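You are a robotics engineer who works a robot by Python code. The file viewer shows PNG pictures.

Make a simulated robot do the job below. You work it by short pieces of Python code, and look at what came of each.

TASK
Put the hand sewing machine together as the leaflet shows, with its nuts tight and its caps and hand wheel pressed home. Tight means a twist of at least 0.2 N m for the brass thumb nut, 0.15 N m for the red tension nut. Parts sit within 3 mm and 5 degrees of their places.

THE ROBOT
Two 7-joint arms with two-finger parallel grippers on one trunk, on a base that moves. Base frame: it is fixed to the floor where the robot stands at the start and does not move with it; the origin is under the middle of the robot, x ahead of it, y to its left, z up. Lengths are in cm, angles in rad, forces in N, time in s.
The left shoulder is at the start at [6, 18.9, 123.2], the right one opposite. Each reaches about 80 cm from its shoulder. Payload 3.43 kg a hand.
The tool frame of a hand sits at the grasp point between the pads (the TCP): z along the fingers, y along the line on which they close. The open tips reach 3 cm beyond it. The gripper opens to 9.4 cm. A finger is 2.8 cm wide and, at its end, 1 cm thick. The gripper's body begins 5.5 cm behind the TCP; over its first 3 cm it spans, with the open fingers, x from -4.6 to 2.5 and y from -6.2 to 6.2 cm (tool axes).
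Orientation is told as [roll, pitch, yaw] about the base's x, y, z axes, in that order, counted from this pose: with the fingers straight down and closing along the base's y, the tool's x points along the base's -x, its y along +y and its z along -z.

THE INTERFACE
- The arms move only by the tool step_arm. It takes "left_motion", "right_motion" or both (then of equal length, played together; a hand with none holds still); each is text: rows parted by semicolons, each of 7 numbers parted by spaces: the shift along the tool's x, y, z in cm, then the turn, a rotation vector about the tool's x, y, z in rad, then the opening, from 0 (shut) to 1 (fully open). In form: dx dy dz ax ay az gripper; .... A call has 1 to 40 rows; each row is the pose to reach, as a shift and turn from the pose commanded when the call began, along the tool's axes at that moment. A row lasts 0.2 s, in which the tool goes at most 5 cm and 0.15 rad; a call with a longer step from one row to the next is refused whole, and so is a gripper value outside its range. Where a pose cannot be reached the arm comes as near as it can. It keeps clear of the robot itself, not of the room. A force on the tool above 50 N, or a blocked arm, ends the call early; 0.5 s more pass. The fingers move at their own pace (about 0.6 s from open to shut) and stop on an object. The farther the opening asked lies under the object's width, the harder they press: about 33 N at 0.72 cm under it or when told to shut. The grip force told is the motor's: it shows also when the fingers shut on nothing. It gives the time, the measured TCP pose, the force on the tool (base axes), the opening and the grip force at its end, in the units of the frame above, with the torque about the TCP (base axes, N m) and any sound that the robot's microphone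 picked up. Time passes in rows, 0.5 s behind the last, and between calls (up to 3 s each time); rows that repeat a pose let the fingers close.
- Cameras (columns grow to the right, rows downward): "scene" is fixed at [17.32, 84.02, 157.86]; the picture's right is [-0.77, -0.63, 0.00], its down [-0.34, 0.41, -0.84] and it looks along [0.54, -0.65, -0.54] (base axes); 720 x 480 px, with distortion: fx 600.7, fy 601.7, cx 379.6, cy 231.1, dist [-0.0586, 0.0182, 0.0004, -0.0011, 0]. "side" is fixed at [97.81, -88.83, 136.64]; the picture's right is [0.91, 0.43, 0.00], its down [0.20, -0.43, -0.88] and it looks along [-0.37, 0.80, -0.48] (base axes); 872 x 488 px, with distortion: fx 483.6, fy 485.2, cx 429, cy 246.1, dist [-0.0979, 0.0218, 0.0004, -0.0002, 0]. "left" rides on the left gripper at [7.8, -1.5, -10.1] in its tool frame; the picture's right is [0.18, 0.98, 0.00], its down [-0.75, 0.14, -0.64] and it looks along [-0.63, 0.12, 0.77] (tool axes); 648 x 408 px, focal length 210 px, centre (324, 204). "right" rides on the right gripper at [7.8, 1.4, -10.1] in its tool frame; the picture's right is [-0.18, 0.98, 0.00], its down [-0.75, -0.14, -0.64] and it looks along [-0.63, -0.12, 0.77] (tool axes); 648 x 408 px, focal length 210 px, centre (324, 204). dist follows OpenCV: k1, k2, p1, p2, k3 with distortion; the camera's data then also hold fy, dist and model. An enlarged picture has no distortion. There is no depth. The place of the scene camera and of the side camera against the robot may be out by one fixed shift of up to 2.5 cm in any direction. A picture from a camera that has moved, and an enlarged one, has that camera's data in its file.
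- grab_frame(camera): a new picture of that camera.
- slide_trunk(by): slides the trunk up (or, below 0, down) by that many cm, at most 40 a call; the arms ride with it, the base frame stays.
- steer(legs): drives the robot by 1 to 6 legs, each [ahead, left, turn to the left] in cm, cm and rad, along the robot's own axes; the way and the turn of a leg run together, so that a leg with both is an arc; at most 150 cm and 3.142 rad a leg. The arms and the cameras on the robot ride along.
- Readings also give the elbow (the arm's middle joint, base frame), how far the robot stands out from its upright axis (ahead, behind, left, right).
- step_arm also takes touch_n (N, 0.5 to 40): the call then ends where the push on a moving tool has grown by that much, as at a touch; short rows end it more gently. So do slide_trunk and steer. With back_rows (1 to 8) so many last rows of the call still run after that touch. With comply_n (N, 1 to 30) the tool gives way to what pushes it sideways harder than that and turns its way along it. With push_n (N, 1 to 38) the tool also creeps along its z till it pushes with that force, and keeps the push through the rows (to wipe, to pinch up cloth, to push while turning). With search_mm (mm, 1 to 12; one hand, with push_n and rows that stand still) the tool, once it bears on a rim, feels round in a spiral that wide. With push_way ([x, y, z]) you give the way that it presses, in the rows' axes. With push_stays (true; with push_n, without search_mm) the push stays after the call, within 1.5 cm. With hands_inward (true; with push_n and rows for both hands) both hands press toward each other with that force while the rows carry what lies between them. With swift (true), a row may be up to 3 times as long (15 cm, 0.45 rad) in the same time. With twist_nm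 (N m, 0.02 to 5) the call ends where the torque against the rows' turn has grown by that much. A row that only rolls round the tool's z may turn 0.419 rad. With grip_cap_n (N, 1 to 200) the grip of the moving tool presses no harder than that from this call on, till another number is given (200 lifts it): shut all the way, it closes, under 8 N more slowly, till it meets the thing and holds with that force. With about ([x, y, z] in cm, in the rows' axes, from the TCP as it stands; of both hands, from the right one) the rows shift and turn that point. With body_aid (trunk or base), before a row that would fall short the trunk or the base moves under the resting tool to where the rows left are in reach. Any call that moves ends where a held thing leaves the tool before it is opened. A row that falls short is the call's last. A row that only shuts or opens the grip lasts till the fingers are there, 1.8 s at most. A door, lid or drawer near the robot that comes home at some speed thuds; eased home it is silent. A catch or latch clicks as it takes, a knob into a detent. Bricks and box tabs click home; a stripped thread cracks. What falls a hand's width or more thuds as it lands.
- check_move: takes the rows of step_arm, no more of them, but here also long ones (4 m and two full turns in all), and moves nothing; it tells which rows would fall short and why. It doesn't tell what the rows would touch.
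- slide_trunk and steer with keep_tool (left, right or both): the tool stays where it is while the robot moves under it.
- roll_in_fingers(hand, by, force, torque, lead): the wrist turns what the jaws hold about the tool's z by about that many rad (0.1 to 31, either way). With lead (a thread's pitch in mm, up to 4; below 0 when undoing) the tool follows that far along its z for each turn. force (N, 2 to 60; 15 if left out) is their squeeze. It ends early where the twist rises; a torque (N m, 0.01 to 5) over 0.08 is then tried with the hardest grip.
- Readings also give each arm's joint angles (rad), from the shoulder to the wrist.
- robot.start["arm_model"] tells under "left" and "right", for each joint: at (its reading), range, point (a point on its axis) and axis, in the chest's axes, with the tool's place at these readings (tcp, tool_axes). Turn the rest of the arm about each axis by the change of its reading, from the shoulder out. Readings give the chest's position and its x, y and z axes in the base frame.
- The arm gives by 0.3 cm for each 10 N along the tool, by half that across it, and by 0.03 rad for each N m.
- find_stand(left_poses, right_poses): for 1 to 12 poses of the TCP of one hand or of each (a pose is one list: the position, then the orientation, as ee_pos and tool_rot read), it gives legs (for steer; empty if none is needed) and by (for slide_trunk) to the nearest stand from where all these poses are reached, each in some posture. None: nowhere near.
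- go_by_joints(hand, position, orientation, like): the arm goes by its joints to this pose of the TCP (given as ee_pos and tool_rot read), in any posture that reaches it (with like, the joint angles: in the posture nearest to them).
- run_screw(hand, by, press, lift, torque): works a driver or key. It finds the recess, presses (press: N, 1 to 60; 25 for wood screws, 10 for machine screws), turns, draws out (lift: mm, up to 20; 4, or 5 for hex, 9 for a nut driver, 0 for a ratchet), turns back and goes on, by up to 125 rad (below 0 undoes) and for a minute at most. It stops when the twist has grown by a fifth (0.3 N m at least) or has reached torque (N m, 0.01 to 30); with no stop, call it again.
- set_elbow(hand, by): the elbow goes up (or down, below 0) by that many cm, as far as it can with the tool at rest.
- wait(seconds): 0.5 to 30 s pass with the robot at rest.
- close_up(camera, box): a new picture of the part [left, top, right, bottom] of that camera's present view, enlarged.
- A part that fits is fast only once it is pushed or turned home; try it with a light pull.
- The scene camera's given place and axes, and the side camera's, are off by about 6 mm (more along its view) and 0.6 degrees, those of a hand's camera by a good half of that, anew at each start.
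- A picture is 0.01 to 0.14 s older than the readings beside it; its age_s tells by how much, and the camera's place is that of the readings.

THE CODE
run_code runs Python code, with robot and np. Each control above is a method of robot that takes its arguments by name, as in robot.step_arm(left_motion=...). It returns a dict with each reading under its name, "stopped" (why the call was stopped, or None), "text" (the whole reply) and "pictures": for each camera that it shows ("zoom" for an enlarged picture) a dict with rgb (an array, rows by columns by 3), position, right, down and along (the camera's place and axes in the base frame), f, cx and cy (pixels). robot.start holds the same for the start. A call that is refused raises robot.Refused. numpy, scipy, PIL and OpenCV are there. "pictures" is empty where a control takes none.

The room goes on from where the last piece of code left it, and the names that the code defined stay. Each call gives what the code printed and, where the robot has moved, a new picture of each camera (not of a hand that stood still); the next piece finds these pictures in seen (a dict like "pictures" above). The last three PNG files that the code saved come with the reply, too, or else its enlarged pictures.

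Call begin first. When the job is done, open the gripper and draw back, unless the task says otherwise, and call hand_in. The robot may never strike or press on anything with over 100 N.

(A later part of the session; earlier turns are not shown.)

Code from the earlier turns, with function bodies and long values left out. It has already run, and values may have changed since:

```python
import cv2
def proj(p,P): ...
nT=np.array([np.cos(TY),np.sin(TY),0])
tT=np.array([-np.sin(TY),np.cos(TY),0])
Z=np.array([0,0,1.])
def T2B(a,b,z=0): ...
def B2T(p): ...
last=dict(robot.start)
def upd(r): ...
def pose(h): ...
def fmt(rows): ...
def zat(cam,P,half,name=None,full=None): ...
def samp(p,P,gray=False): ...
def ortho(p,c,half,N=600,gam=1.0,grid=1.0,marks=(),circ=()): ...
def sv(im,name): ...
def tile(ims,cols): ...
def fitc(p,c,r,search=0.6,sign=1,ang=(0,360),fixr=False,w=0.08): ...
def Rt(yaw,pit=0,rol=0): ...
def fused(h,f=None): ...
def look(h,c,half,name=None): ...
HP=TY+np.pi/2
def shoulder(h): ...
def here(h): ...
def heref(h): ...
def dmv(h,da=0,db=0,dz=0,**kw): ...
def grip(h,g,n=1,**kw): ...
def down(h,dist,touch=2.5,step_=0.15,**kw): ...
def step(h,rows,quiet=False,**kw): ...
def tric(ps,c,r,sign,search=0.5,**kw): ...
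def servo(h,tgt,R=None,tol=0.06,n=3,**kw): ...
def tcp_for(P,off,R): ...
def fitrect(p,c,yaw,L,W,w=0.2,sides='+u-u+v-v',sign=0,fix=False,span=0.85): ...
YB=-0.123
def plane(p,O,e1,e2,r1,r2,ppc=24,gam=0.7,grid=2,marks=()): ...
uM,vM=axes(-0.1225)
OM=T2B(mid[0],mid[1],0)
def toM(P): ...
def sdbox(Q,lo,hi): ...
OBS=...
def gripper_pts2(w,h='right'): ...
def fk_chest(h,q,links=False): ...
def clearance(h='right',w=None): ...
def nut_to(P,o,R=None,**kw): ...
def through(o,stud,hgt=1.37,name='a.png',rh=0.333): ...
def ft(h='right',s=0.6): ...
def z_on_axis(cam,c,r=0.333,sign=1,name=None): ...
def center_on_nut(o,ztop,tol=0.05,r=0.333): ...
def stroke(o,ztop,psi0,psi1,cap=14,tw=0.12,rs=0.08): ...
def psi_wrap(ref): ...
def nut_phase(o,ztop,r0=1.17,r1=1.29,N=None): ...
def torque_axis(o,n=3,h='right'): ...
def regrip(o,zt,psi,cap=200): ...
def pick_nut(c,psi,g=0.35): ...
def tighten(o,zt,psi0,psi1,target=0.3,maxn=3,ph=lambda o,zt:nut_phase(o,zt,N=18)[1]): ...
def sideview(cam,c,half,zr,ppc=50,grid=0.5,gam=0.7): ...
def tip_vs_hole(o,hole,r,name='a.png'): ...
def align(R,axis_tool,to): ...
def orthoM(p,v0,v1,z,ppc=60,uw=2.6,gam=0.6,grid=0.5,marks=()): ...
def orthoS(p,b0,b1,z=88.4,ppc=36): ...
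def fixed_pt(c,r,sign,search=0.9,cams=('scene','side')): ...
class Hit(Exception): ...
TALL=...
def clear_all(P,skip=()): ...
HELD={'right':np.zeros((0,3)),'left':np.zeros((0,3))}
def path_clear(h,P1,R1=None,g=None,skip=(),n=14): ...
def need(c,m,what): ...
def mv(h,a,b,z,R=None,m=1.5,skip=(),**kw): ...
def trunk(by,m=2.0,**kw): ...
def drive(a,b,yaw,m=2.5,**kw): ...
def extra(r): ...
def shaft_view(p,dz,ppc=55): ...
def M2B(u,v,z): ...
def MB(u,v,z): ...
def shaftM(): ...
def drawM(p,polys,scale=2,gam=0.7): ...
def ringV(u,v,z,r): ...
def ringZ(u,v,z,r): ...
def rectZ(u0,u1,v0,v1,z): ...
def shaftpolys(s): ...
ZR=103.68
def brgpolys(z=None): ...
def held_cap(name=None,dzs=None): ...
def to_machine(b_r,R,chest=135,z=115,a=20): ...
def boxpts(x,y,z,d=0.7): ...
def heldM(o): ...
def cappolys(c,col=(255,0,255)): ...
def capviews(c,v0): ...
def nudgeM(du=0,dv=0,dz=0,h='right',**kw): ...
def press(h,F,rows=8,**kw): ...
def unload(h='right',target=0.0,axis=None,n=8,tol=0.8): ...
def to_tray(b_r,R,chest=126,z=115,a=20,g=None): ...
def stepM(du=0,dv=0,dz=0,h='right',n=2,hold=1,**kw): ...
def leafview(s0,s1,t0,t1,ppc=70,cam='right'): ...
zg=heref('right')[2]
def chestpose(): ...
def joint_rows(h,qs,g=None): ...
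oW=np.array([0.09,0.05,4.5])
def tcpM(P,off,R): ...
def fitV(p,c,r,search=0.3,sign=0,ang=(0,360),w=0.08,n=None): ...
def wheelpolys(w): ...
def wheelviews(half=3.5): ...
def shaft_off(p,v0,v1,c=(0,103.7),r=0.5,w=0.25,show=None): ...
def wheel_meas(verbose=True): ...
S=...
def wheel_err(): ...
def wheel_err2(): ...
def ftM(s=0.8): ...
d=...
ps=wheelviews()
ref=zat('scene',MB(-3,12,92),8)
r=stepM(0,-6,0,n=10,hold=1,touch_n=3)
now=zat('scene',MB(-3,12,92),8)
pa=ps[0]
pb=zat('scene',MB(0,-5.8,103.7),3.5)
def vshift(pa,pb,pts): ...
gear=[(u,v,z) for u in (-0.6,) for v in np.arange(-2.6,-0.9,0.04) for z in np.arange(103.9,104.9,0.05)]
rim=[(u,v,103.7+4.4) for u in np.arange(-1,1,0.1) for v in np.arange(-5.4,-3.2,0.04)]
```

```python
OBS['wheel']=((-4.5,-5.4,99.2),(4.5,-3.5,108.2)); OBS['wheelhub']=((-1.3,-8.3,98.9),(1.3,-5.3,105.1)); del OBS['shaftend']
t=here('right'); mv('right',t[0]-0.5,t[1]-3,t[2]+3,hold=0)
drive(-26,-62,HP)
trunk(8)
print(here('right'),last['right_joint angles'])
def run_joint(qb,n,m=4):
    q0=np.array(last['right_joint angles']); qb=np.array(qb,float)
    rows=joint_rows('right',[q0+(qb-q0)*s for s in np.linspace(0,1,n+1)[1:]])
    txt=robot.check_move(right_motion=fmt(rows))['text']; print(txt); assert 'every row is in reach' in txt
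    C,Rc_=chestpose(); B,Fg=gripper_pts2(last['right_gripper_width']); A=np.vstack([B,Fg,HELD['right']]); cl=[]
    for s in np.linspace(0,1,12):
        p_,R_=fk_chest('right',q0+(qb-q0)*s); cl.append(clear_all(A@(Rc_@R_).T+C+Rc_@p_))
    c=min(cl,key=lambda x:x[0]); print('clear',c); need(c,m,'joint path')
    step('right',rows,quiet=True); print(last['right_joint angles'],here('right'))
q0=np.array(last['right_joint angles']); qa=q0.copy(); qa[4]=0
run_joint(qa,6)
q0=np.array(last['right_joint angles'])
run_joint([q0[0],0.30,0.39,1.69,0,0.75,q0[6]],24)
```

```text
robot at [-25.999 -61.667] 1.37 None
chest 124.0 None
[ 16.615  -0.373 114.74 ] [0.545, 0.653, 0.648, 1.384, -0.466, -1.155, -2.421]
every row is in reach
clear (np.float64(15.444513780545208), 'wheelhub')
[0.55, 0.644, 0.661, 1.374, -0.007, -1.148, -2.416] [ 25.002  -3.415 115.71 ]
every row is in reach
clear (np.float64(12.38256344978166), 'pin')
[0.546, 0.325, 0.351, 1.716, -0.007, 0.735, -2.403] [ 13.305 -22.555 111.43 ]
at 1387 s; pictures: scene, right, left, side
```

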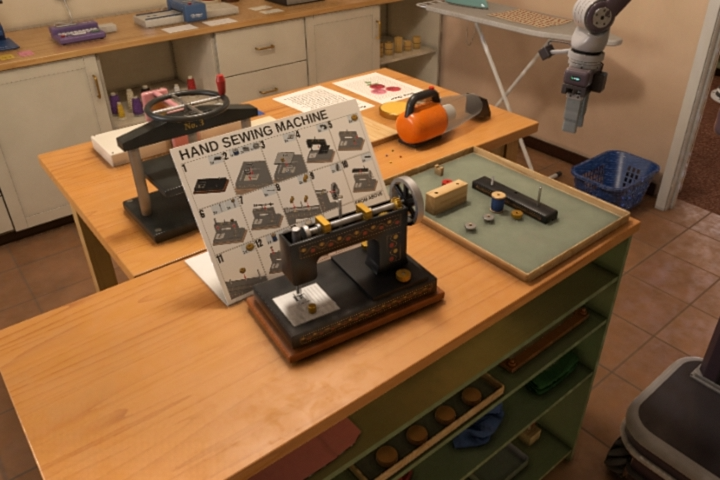

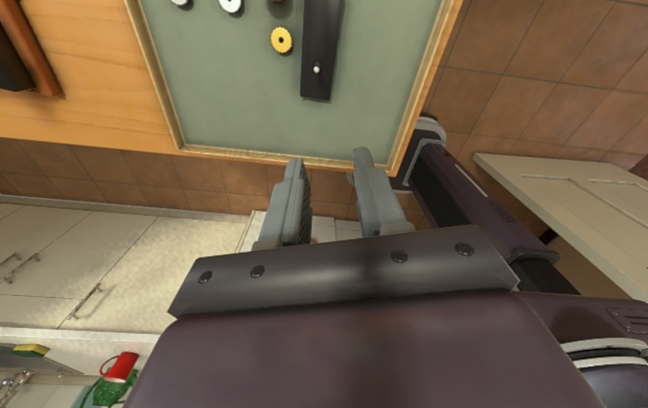

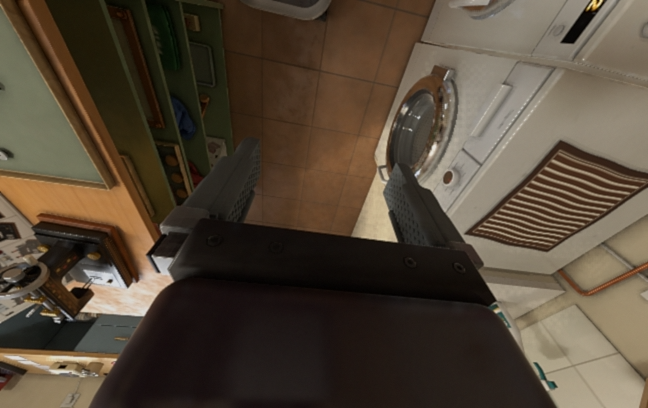

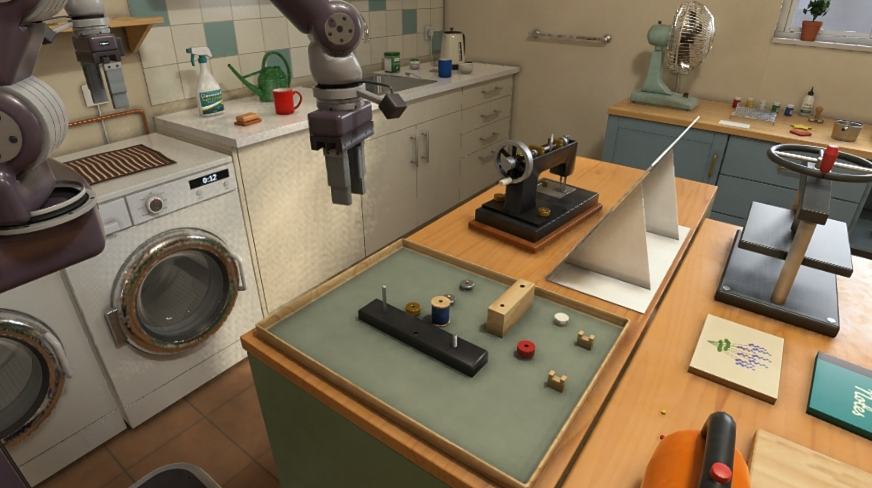

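```python
mv('right',16,-26,110,Rt(1.6),hold=0)
drive(-26,-51,HP)
mv('right',27.5,-20.6,101,Rt(0.0),g=0.75,hold=2)
print(last['right_joint angles'])
pc1=look('right',(24.7,-20.6,88.3),12,'a.png')
im=plane(pc1,T2B(0,0,88.3),nT,-tT,(11,38),(16,25),40,0.55,1); sv(im,'b.png')
pc1z=look('right',(24.7,-21,88.3),3)
ps_=zat('side',T2B(24.7,-20.6,88.3),12,'c.png')
```

```text
robot at [-26.103 -50.935] 1.368 None
[0.951, 0.618, 0.419, 1.524, -0.002, 0.583, 0.616]
at 1396 s; pictures: scene, right, left, side, a.png, b.png, c.png
```

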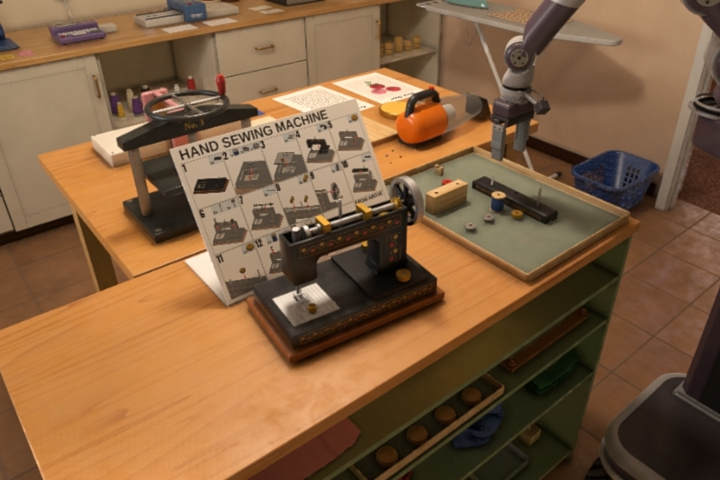

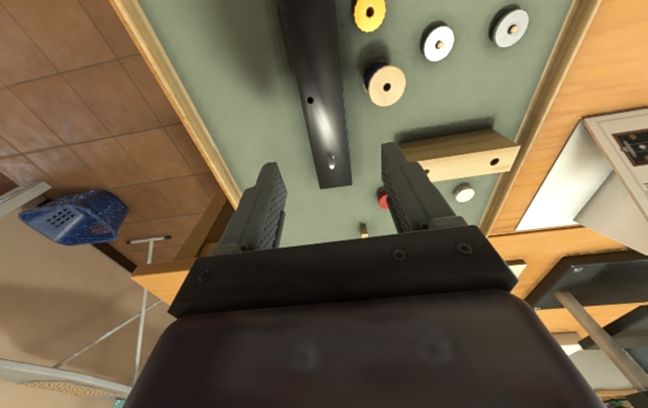

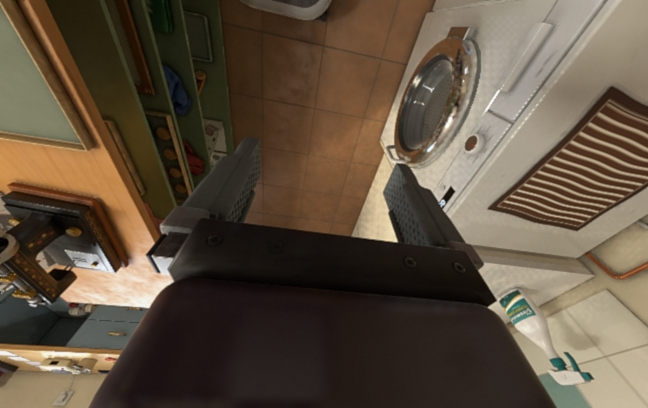

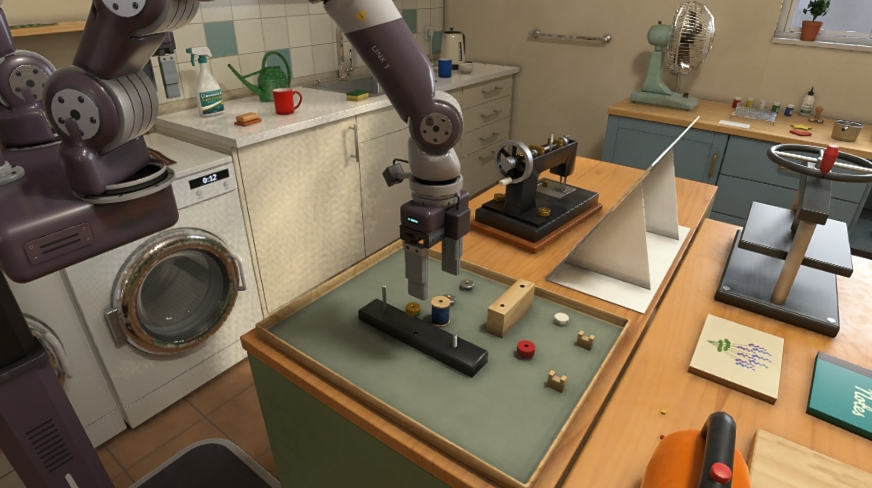

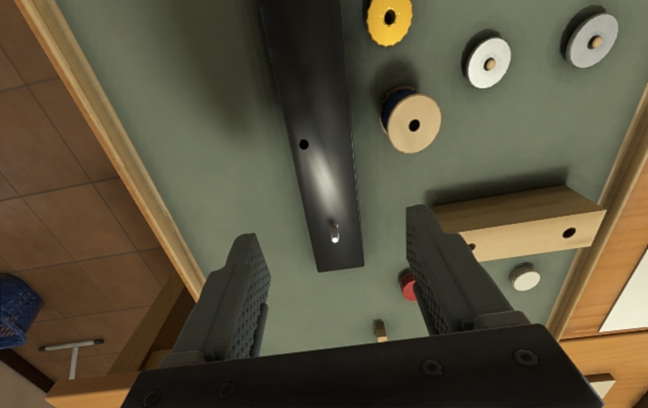

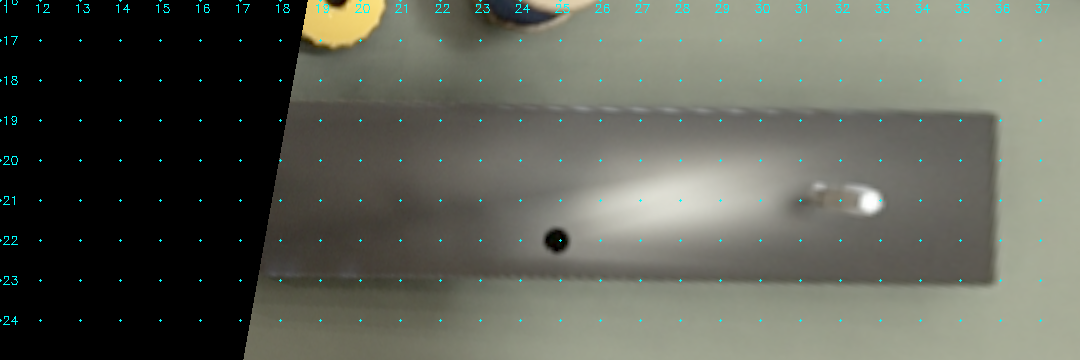

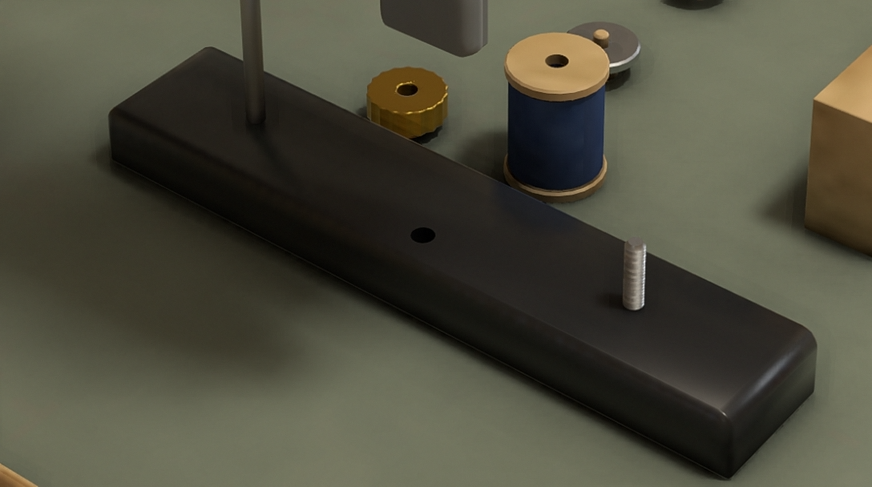

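```python
psz=zat('side',T2B(24.9,-22,88.3),2); psc=zat('scene',T2B(24.9,-22,88.3),2)
hole=tric([pc1z,psz],(24.9,-22.0,88.3),0.333,1,search=0.4)
pA=look('right',(31.57,-20.8,90.4),1.5); pB=zat('side',T2B(31.57,-20.8,90.4),1.5); pC=zat('scene',T2B(31.57,-20.8,90.4),1.5)
ts=tric([pA,pB,pC],(31.57,-20.8,90.4),0.22,0,search=0.3)
pB2=zat('side',T2B(17.47,-20.53,93.36),1.5); pC2=zat('scene',T2B(17.47,-20.53,93.36),1.5)
sp=tric([pB2,pC2],(17.47,-20.53,93.36),0.22,0,search=0.3)
print(np.arctan2(ts[1]-sp[1],ts[0]-sp[0]))
pc1b=look('right',(29,-20.8,88.3),7.5)
print(fitrect(pc1b,(27,-20.85,88.0),-0.017,14,4.3,0.25,sides='+v-v'))
sv(tile([pA['rgb'],pB['rgb'][:,112:760],pC['rgb'][:,36:684],pB2['rgb'][:,112:760]],2),'a.png')
```

```text
[ 24.957 -21.948  88.384] res [0.053 0.053] r [np.float64(0.351), np.float64(0.355)] score [np.float64(1.0), np.float64(0.98)]
[ 31.699 -20.919  90.232] res [0.035 0.031 0.04 ] r [np.float64(0.207), np.float64(0.22), np.float64(0.149)] score [np.float64(0.99), np.float64(0.65), np.float64(0.48)]
[ 17.507 -20.502  93.494] res [0.055 0.055] r [np.float64(0.225), np.float64(0.142)] score [np.float64(0.54), np.float64(0.6)]
-0.029329155593227244
[ 27.    -20.832  -0.014  14.      4.444   0.004]
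at 1396 s; pictures: a.png
```

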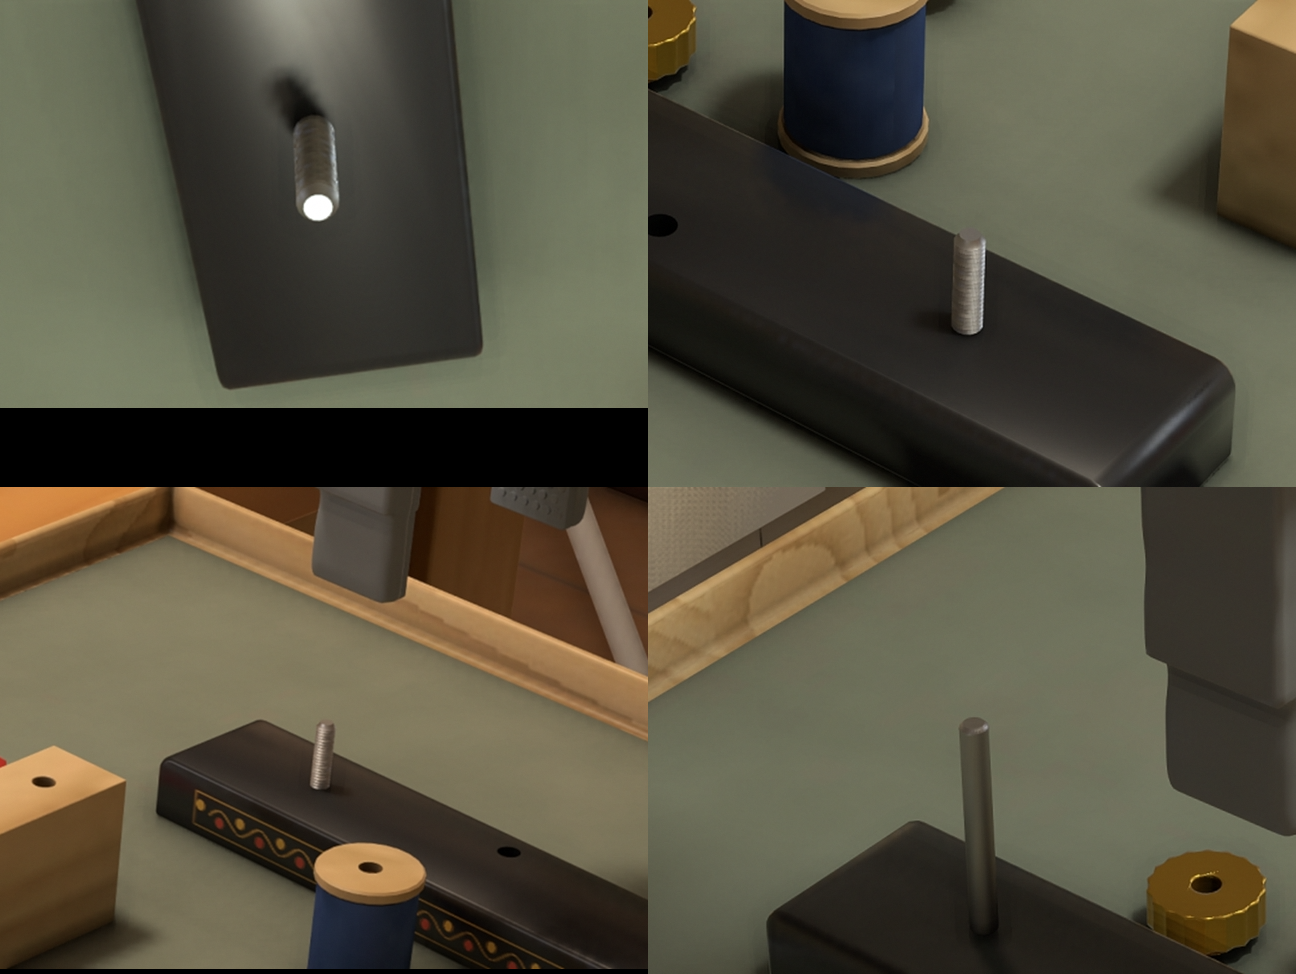

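```python
for k in ('cover','tstud','pin'): TALL.pop(k,None)
Rv=Rt(-0.016)
tg=tcp_for((27.7,-20.845,86.35),(0,0.05,3.4),Rv)
mv('right',tg[0],tg[1],93,Rv,g=5.3/9.4,hold=1,m=0.3)
servo('right',(tg[0],tg[1],92.2),Rv)
r=down('right',heref('right')[2]-tg[2],touch=3,step_=0.2)
assert not r['stopped']
grip('right',0,n=2,grip_cap_n=12)
grip('right',0,n=2,grip_cap_n=200)
zg=heref('right')[2]; print(zg,heref('right'),last['right_joint angles'])
dmv('right',dz=1.0,step_=0.3,hold=1)
dmv('right',dz=8,step_=1.5,hold=2)
print(ft(s=1.0))
def held_pt(o,r,sign,name=None,search=0.3,half=1.6):
    "fit a circle at tool point o (level), returns refined tool coordinates"
    pf,R,_=fused('right'); c=B2T(pf+R@np.array(o)); p=look('right',c,half); pf,R=p['pose']; c=B2T(pf+R@np.array(o))
    f=fitc(p,c,r,search,sign); off=R.T@(T2B(f[0],f[1],c[2])-pf)
    if name: sv(ortho(p,c,half,400,0.6,0.5,circ=[f[:3]]),name)
    print('held',off,f[2:]); return off
oH=held_pt((2.75,-1.15,zg-88.35),0.35,1,'a.png')
zat('side',pose('right')[0]-3*Z-3*nT,12,'b.png'); zat('scene',pose('right')[0]-3*Z-3*nT,12,'c.png')
```

```text
Traceback (most recent call last):
  File "code155", line 4, in <module>
    mv('right',tg[0],tg[1],93,Rv,g=5.3/9.4,hold=1,m=0.3)
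    ~~^^^^^^^^^^^^^^^^^^^^^^^^^^^^^^^^^^^^^^^^^^^^^^^^^^
  File "code108", line 21, in mv
    kw.setdefault('quiet',True); need(path_clear(h,T2B(a,b,z),R,kw.get('g'),skip),m,'move'); return goto(h,T2B(a,b,z),R,**kw)
                                 ~~~~^^^^^^^^^^^^^^^^^^^^^^^^^^^^^^^^^^^^^^^^^^^^^^^^^^^^^^
  File "code108", line 19, in need
    if c[0]<m: raise Hit('%s: clearance %.2f to %s'%(what,c[0],c[1]))
               ^^^^^^^^^^^^^^^^^^^^^^^^^^^^^^^^^^^^^^^^^^^^^^^^^^^^^^
Hit: move: clearance 0.07 to spool
at 1396 s; pictures: none, as the robot has not moved
```

```python
grip('right',5.3/9.4,n=2)
mv('right',tg[0],tg[1],93,Rv,hold=1,m=0.3)
servo('right',(tg[0],tg[1],92.2),Rv)
r=down('right',heref('right')[2]-tg[2],touch=3,step_=0.2)
assert not r['stopped']
grip('right',0,n=2,grip_cap_n=12)
grip('right',0,n=2,grip_cap_n=200)
zg=heref('right')[2]; print(zg,heref('right'),last['right_joint angles'])
dmv('right',dz=1.0,step_=0.3,hold=1)
dmv('right',dz=8,step_=1.5,hold=2)
print(ft(s=1.0))
def held_pt(o,r,sign,name=None,search=0.3,half=1.6):
    "fit a circle at tool point o (level), returns refined tool coordinates"
    pf,R,_=fused('right'); c=B2T(pf+R@np.array(o)); p=look('right',c,half); pf,R=p['pose']; c=B2T(pf+R@np.array(o))
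    f=fitc(p,c,r,search,sign); off=R.T@(T2B(f[0],f[1],c[2])-pf)
    if name: sv(ortho(p,c,half,400,0.6,0.5,circ=[f[:3]]),name)
    print('held',off,f[2:]); return off
oH=held_pt((2.75,-1.15,zg-88.35),0.35,1,'a.png')
zat('side',pose('right')[0]-3*Z-3*nT,12,'b.png'); zat('scene',pose('right')[0]-3*Z-3*nT,12,'c.png')
```

```text
right pos [73.69, -35.77, 101.16] rpy [-0.002, -0.001, -0.198] F [0.2, -0.2, -0.2] M [-0.01, 0.01, 0.0] w 5.31 gf 0.1 stop: None
servo [ 27.752 -20.916  92.268] err [ 0.053 -0.021  0.068]
at [ 27.706 -20.841  89.676] F [0.1, -0.3, 0.2] free
right pos [73.88, -36.05, 89.65] rpy [-0.005, 0.006, -0.218] F [0.1, -0.6, -0.1] M [-0.02, -0.05, 0.0] w 4.38 gf 9.8 stop: None
right pos [73.78, -36.01, 89.69] rpy [-0.005, 0.006, -0.218] F [-0.6, 0.0, -0.2] M [0.14, 0.31, 0.03] w 4.4 gf 32.2 stop: None
89.74949718771661 [ 27.657 -20.731  89.749] [0.958, 0.901, 0.476, 1.358, 0.0, 0.414, 0.628]
(array([-0.136, -0.844, -2.1  ]), array([-0.018, -0.065, -0.01 ]))
held [ 2.515 -0.883  1.397] [0.382 0.024 0.122]
at 1409 s; pictures: scene, right, side, a.png, b.png, c.png
```

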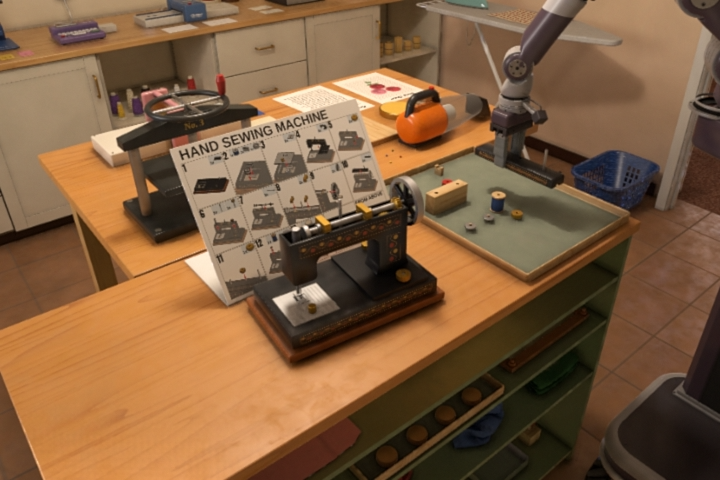

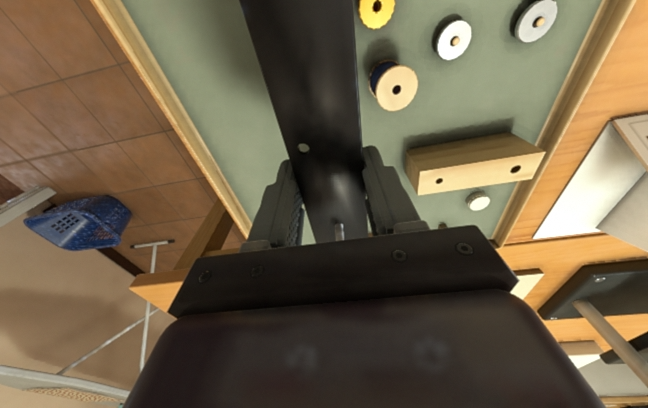

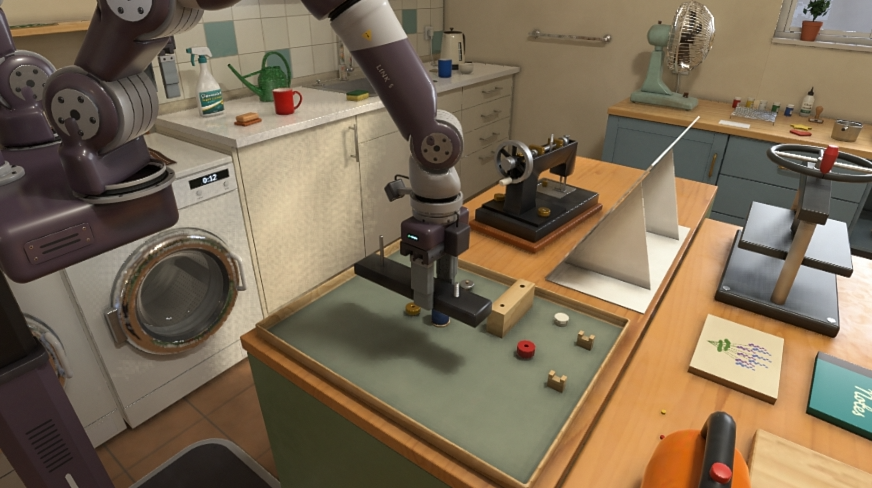

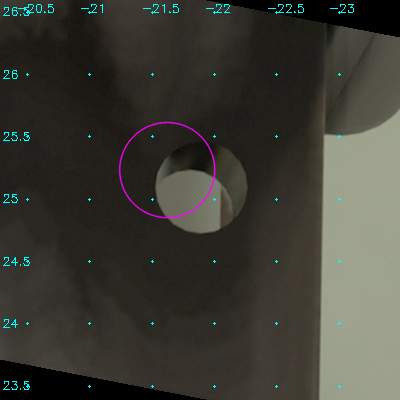

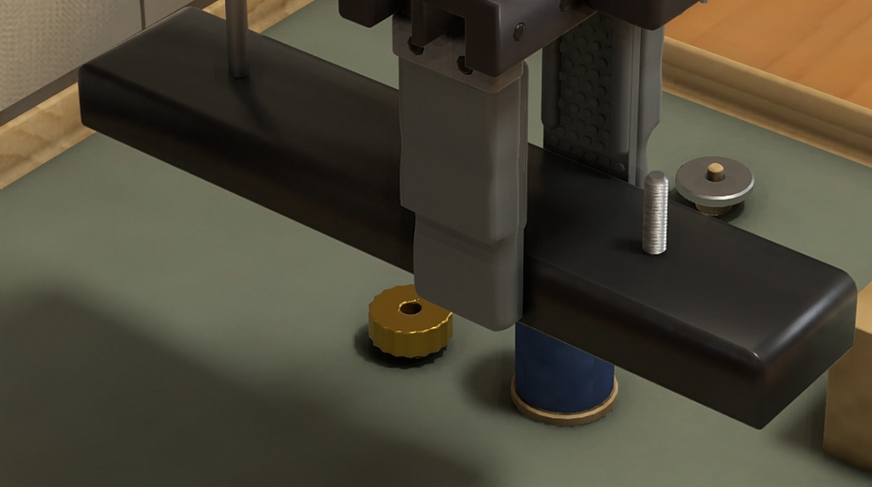

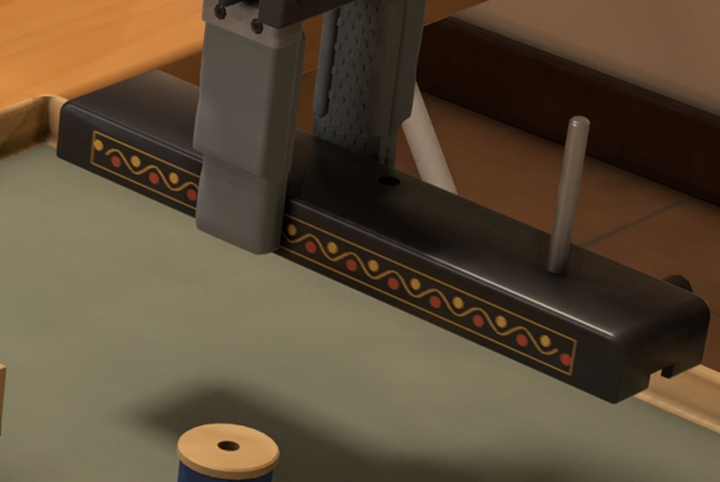

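```python
oH=held_pt((2.65,-1.15,zg-88.35),0.36,-1,'a.png')
def drawB(p,polys,scale=1.5,gam=0.6):
    im=(255*(p['rgb']/255.)**gam).astype(np.uint8); im=cv2.resize(im,None,fx=scale,fy=scale,interpolation=cv2.INTER_CUBIC)
    for P,col in polys:
        uv=(proj(p,np.array(P))+0.5)*scale-0.5
        cv2.polylines(im,[np.round(uv*16).astype(np.int32)],False,col,1,cv2.LINE_AA,4)
    return im
def coverpolys():
    pf,R,_=fused('right'); T=lambda pts:[pf+R@np.array(q) for q in pts]; C=(255,0,255)
    x0,x1=oH[0]-11.2,oH[0]+11.7; y0,y1=0.05-2.2,0.05+2.2; zb=zg-86.35
    out=[(T([(x0,y0,zb),(x1,y0,zb),(x1,y1,zb),(x0,y1,zb),(x0,y0,zb)]),C)]
    out.append((T([(oH[0]+0.36*np.cos(t),oH[1]+0.36*np.sin(t),oH[2]) for t in np.linspace(0,6.3,30)]),C))
    out.append((T([(oH[0]+7.45,0.05,oH[2]),(oH[0]+7.45,0.05,oH[2]-5.1)]),C)); out.append((T([(oH[0]-6.7,0.05,oH[2]),(oH[0]-6.7,0.05,oH[2]-2.0)]),C))
    return out
c=pose('right')[0]-3*Z-3*nT
sv(drawB(zat('side',c,12.5),coverpolys()),'b.png'); sv(drawB(zat('scene',c,12.5),coverpolys(),1.8),'c.png')
t=heref('right'); p=look('right',(t[0]-4,t[1],t[2]-1.6),5)
print(fitrect(p,(t[0]-4.5,t[1]+0.05,t[2]-1.9),-0.016,6,4.4,0.25,sides='+v-v'), t, np.arctan2(-pose('right')[1][:,0]@tT,-pose('right')[1][:,0]@nT))
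```

```text
held [ 2.647 -1.159  1.4  ] [0.366 0.    0.672]
[ 23.274 -20.684  -0.015   6.      4.594   0.001] [ 27.773 -20.779  98.799] -0.019000000000000003
at 1409 s; pictures: a.png, b.png, c.png
```

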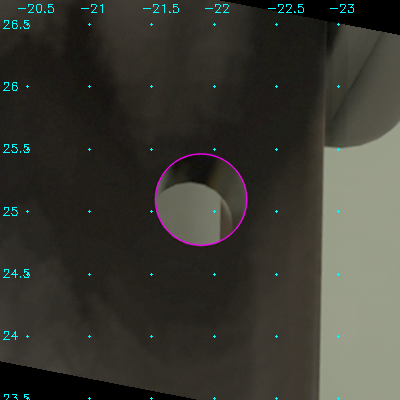

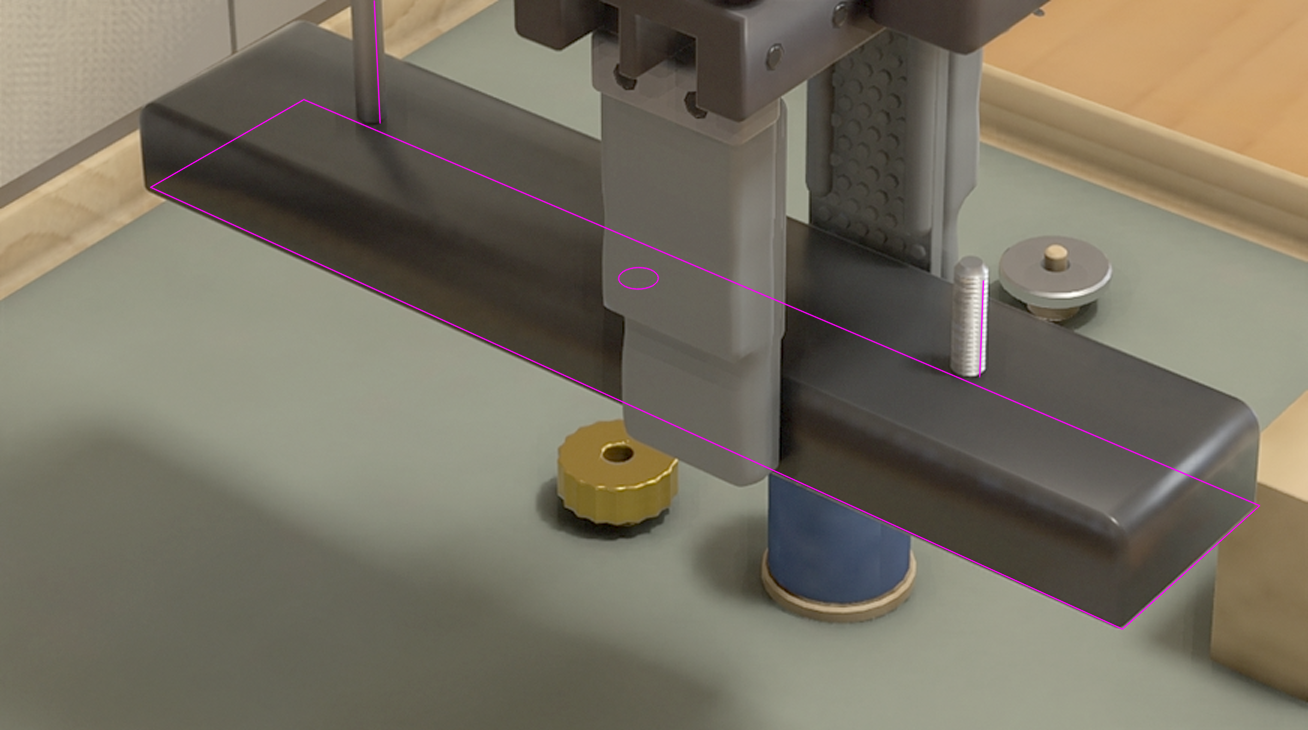

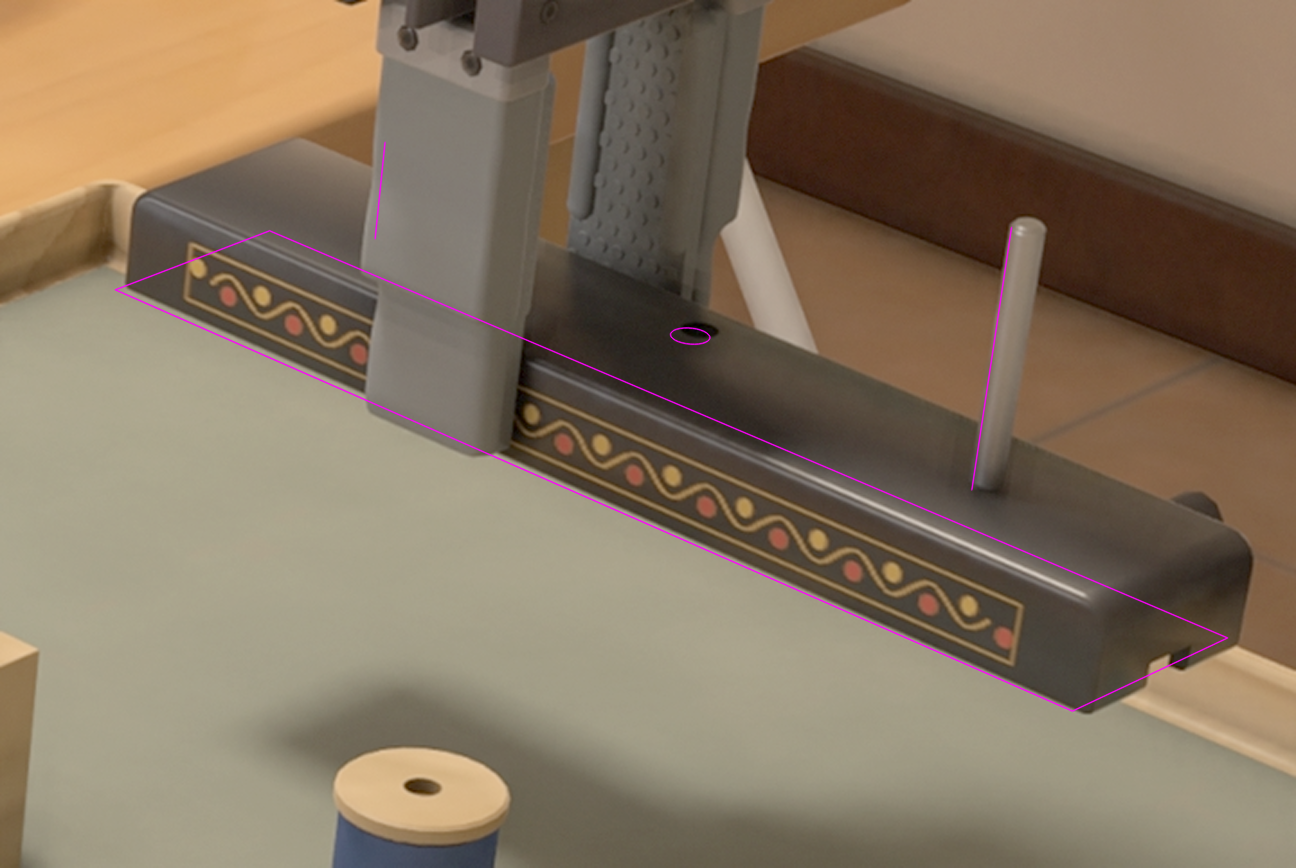

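```python
HELD['right']=np.vstack([boxpts((oH[0]-11.2,oH[0]+11.8),(-2.15,2.25),(1.4,3.4),1.0),[[oH[0]+7.45,0.05,z] for z in (-3.7,-2,0)]])
t=here('right'); mv('right',t[0],t[1],107,hold=0)
trunk(12)
s=shoulder('right'); RV=Rt(YB+np.pi/2-0.004)
mv('right',20,s[1]+31,119,RV,hold=0)
drive(-26,-4,HP)
print(here('right'),last['right_joint angles'])
tg=tcpM((1.25-4.0,8.3,115.5),oH,RV); mv('right',*tg,RV,hold=2)
pS1=look('right',(21.25,32.53,107.35),1.5,'a.png'); pS2=zat('scene',T2B(21.25,32.53,107.35),1.5); pS3=zat('side',T2B(21.25,32.53,107.35),1.5)
st=tric([pS1,pS2,pS3],(21.25,32.53,107.35),0.21,0,search=0.25); print(toM(T2B(*st)))
sv(tile([pS1['rgb'],pS2['rgb'][:,36:684],pS3['rgb'][:,112:760]],3),'a.png')
```

```text
chest 136.37 None
robot at [-25.693  -4.253] 1.355 None
[ 20.754  32.168 119.24 ] [0.717, 0.463, 0.384, 1.609, 0.005, 0.682, -0.595]
[ 21.368  32.57  107.241] res [0.149 0.054 0.152] r [np.float64(0.2), np.float64(0.201), np.float64(0.119)] score [np.float64(0.99), np.float64(0.74), np.float64(0.48)]
[  1.293   8.465 107.241]
at 1419 s; pictures: scene, right, left, side, a.png
```

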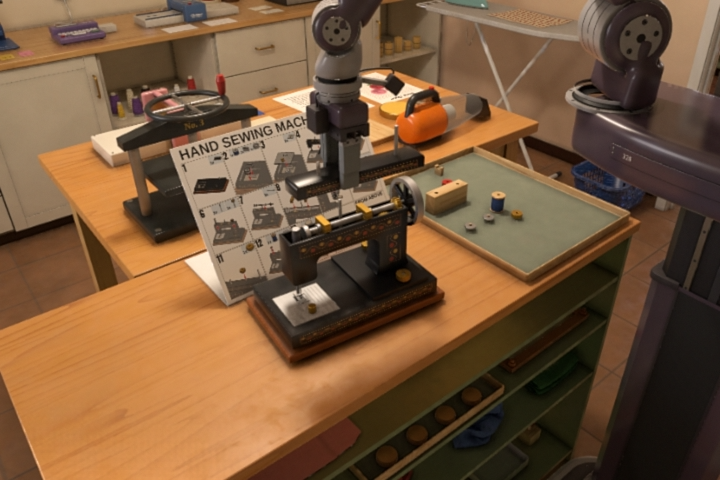

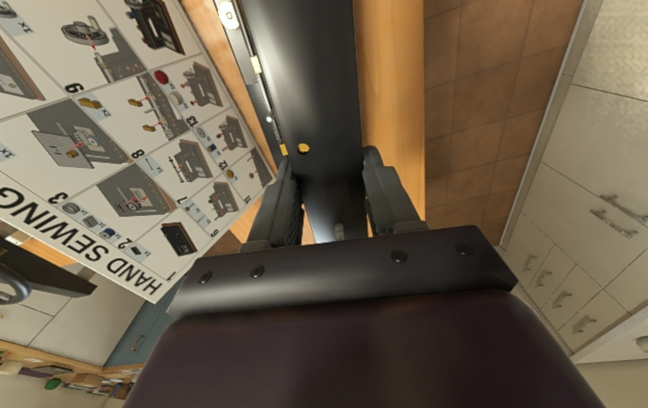

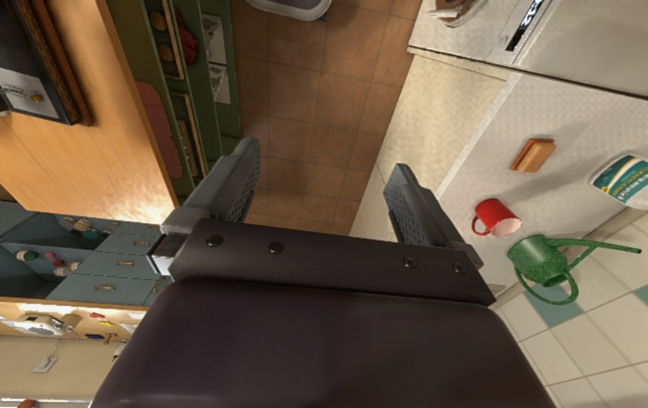

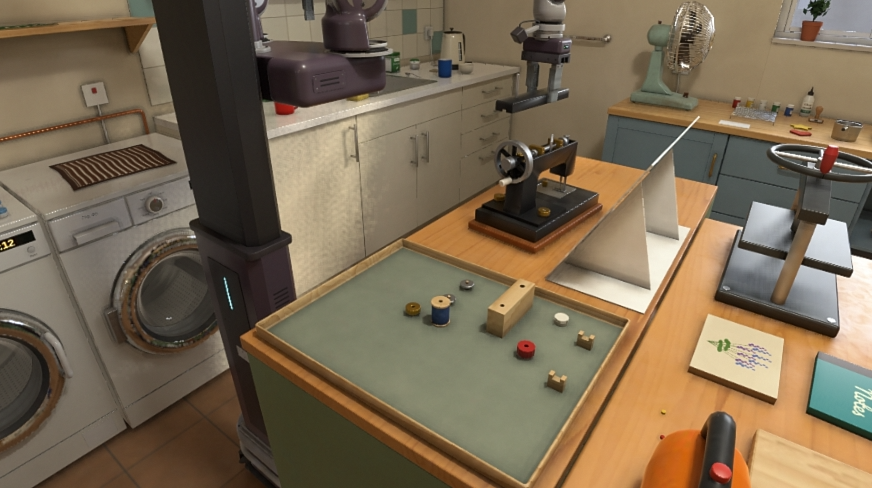

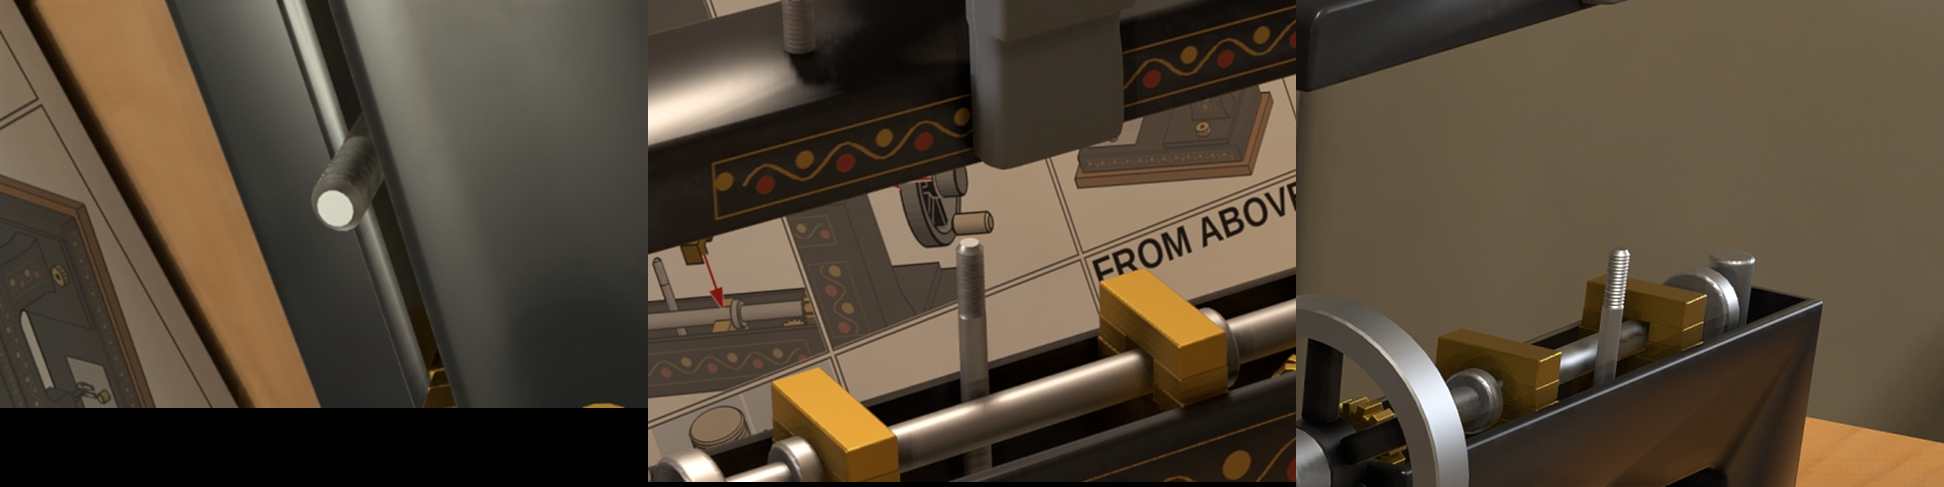

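```python
f=fitc(pS1,(21.3,32.55,107.3),0.2,0.3,-1); print(toM(T2B(f[0],f[1],107.3)))
tg=tcpM((1.21,8.46,112.0),oH,RV); mv('right',*tg,RV,hold=1,m=1.0)
tg=tcpM((1.21,8.46,110.6),oH,RV); servo('right',tg,RV)
print(heldM(oH), toM(OM+pose('right')[1][:,0]))
def coverpolys():
    pf,R,_=fused('right'); T=lambda pts:[pf+R@np.array(q) for q in pts]; C=(255,0,255)
    x0,x1=oH[0]-11.2,oH[0]+11.75; y0,y1=0.05-2.2,0.05+2.2; zb=zg-86.35
    out=[(T([(x0,y0,zb),(x1,y0,zb),(x1,y1,zb),(x0,y1,zb),(x0,y0,zb)]),C)]
    out.append((T([(oH[0]+0.36*np.cos(t),oH[1]+0.36*np.sin(t),oH[2]) for t in np.linspace(0,6.3,30)]),C))
    out.append((T([(oH[0]+7.5,0.05,oH[2]),(oH[0]+7.5,0.05,oH[2]-5.1)]),C)); out.append((T([(oH[0]-6.7,0.05,oH[2]),(oH[0]-6.7,0.05,oH[2]-2.0)]),C))
    G_=(0,255,0); out.append(([MB(*q) for q in rectZ(-2.2,2.2,-3.29,19.66,ZR)],G_)); out.append(([MB(*q) for q in ringZ(1.21,8.46,107.3,0.2)],G_))
    return out
def coverviews(z=107):
    cp=coverpolys()
    sv(drawB(zat('scene',MB(0,14,z),6.5),cp,1.7),'a.png'); sv(drawB(zat('scene',MB(0,2,z),6.5),cp,1.7),'b.png'); sv(drawB(zat('side',MB(0,6,z),9),cp,1.6),'c.png')
coverviews()
```

```text
[  1.124   8.394 107.3  ]
servo [ 20.483  35.369 111.982] err [ 0.013  0.022 -0.017]
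[  1.218   8.473 110.601] [-0.006 -1.     0.006]
at 1422 s; pictures: scene, right, side, a.png, b.png, c.png
```

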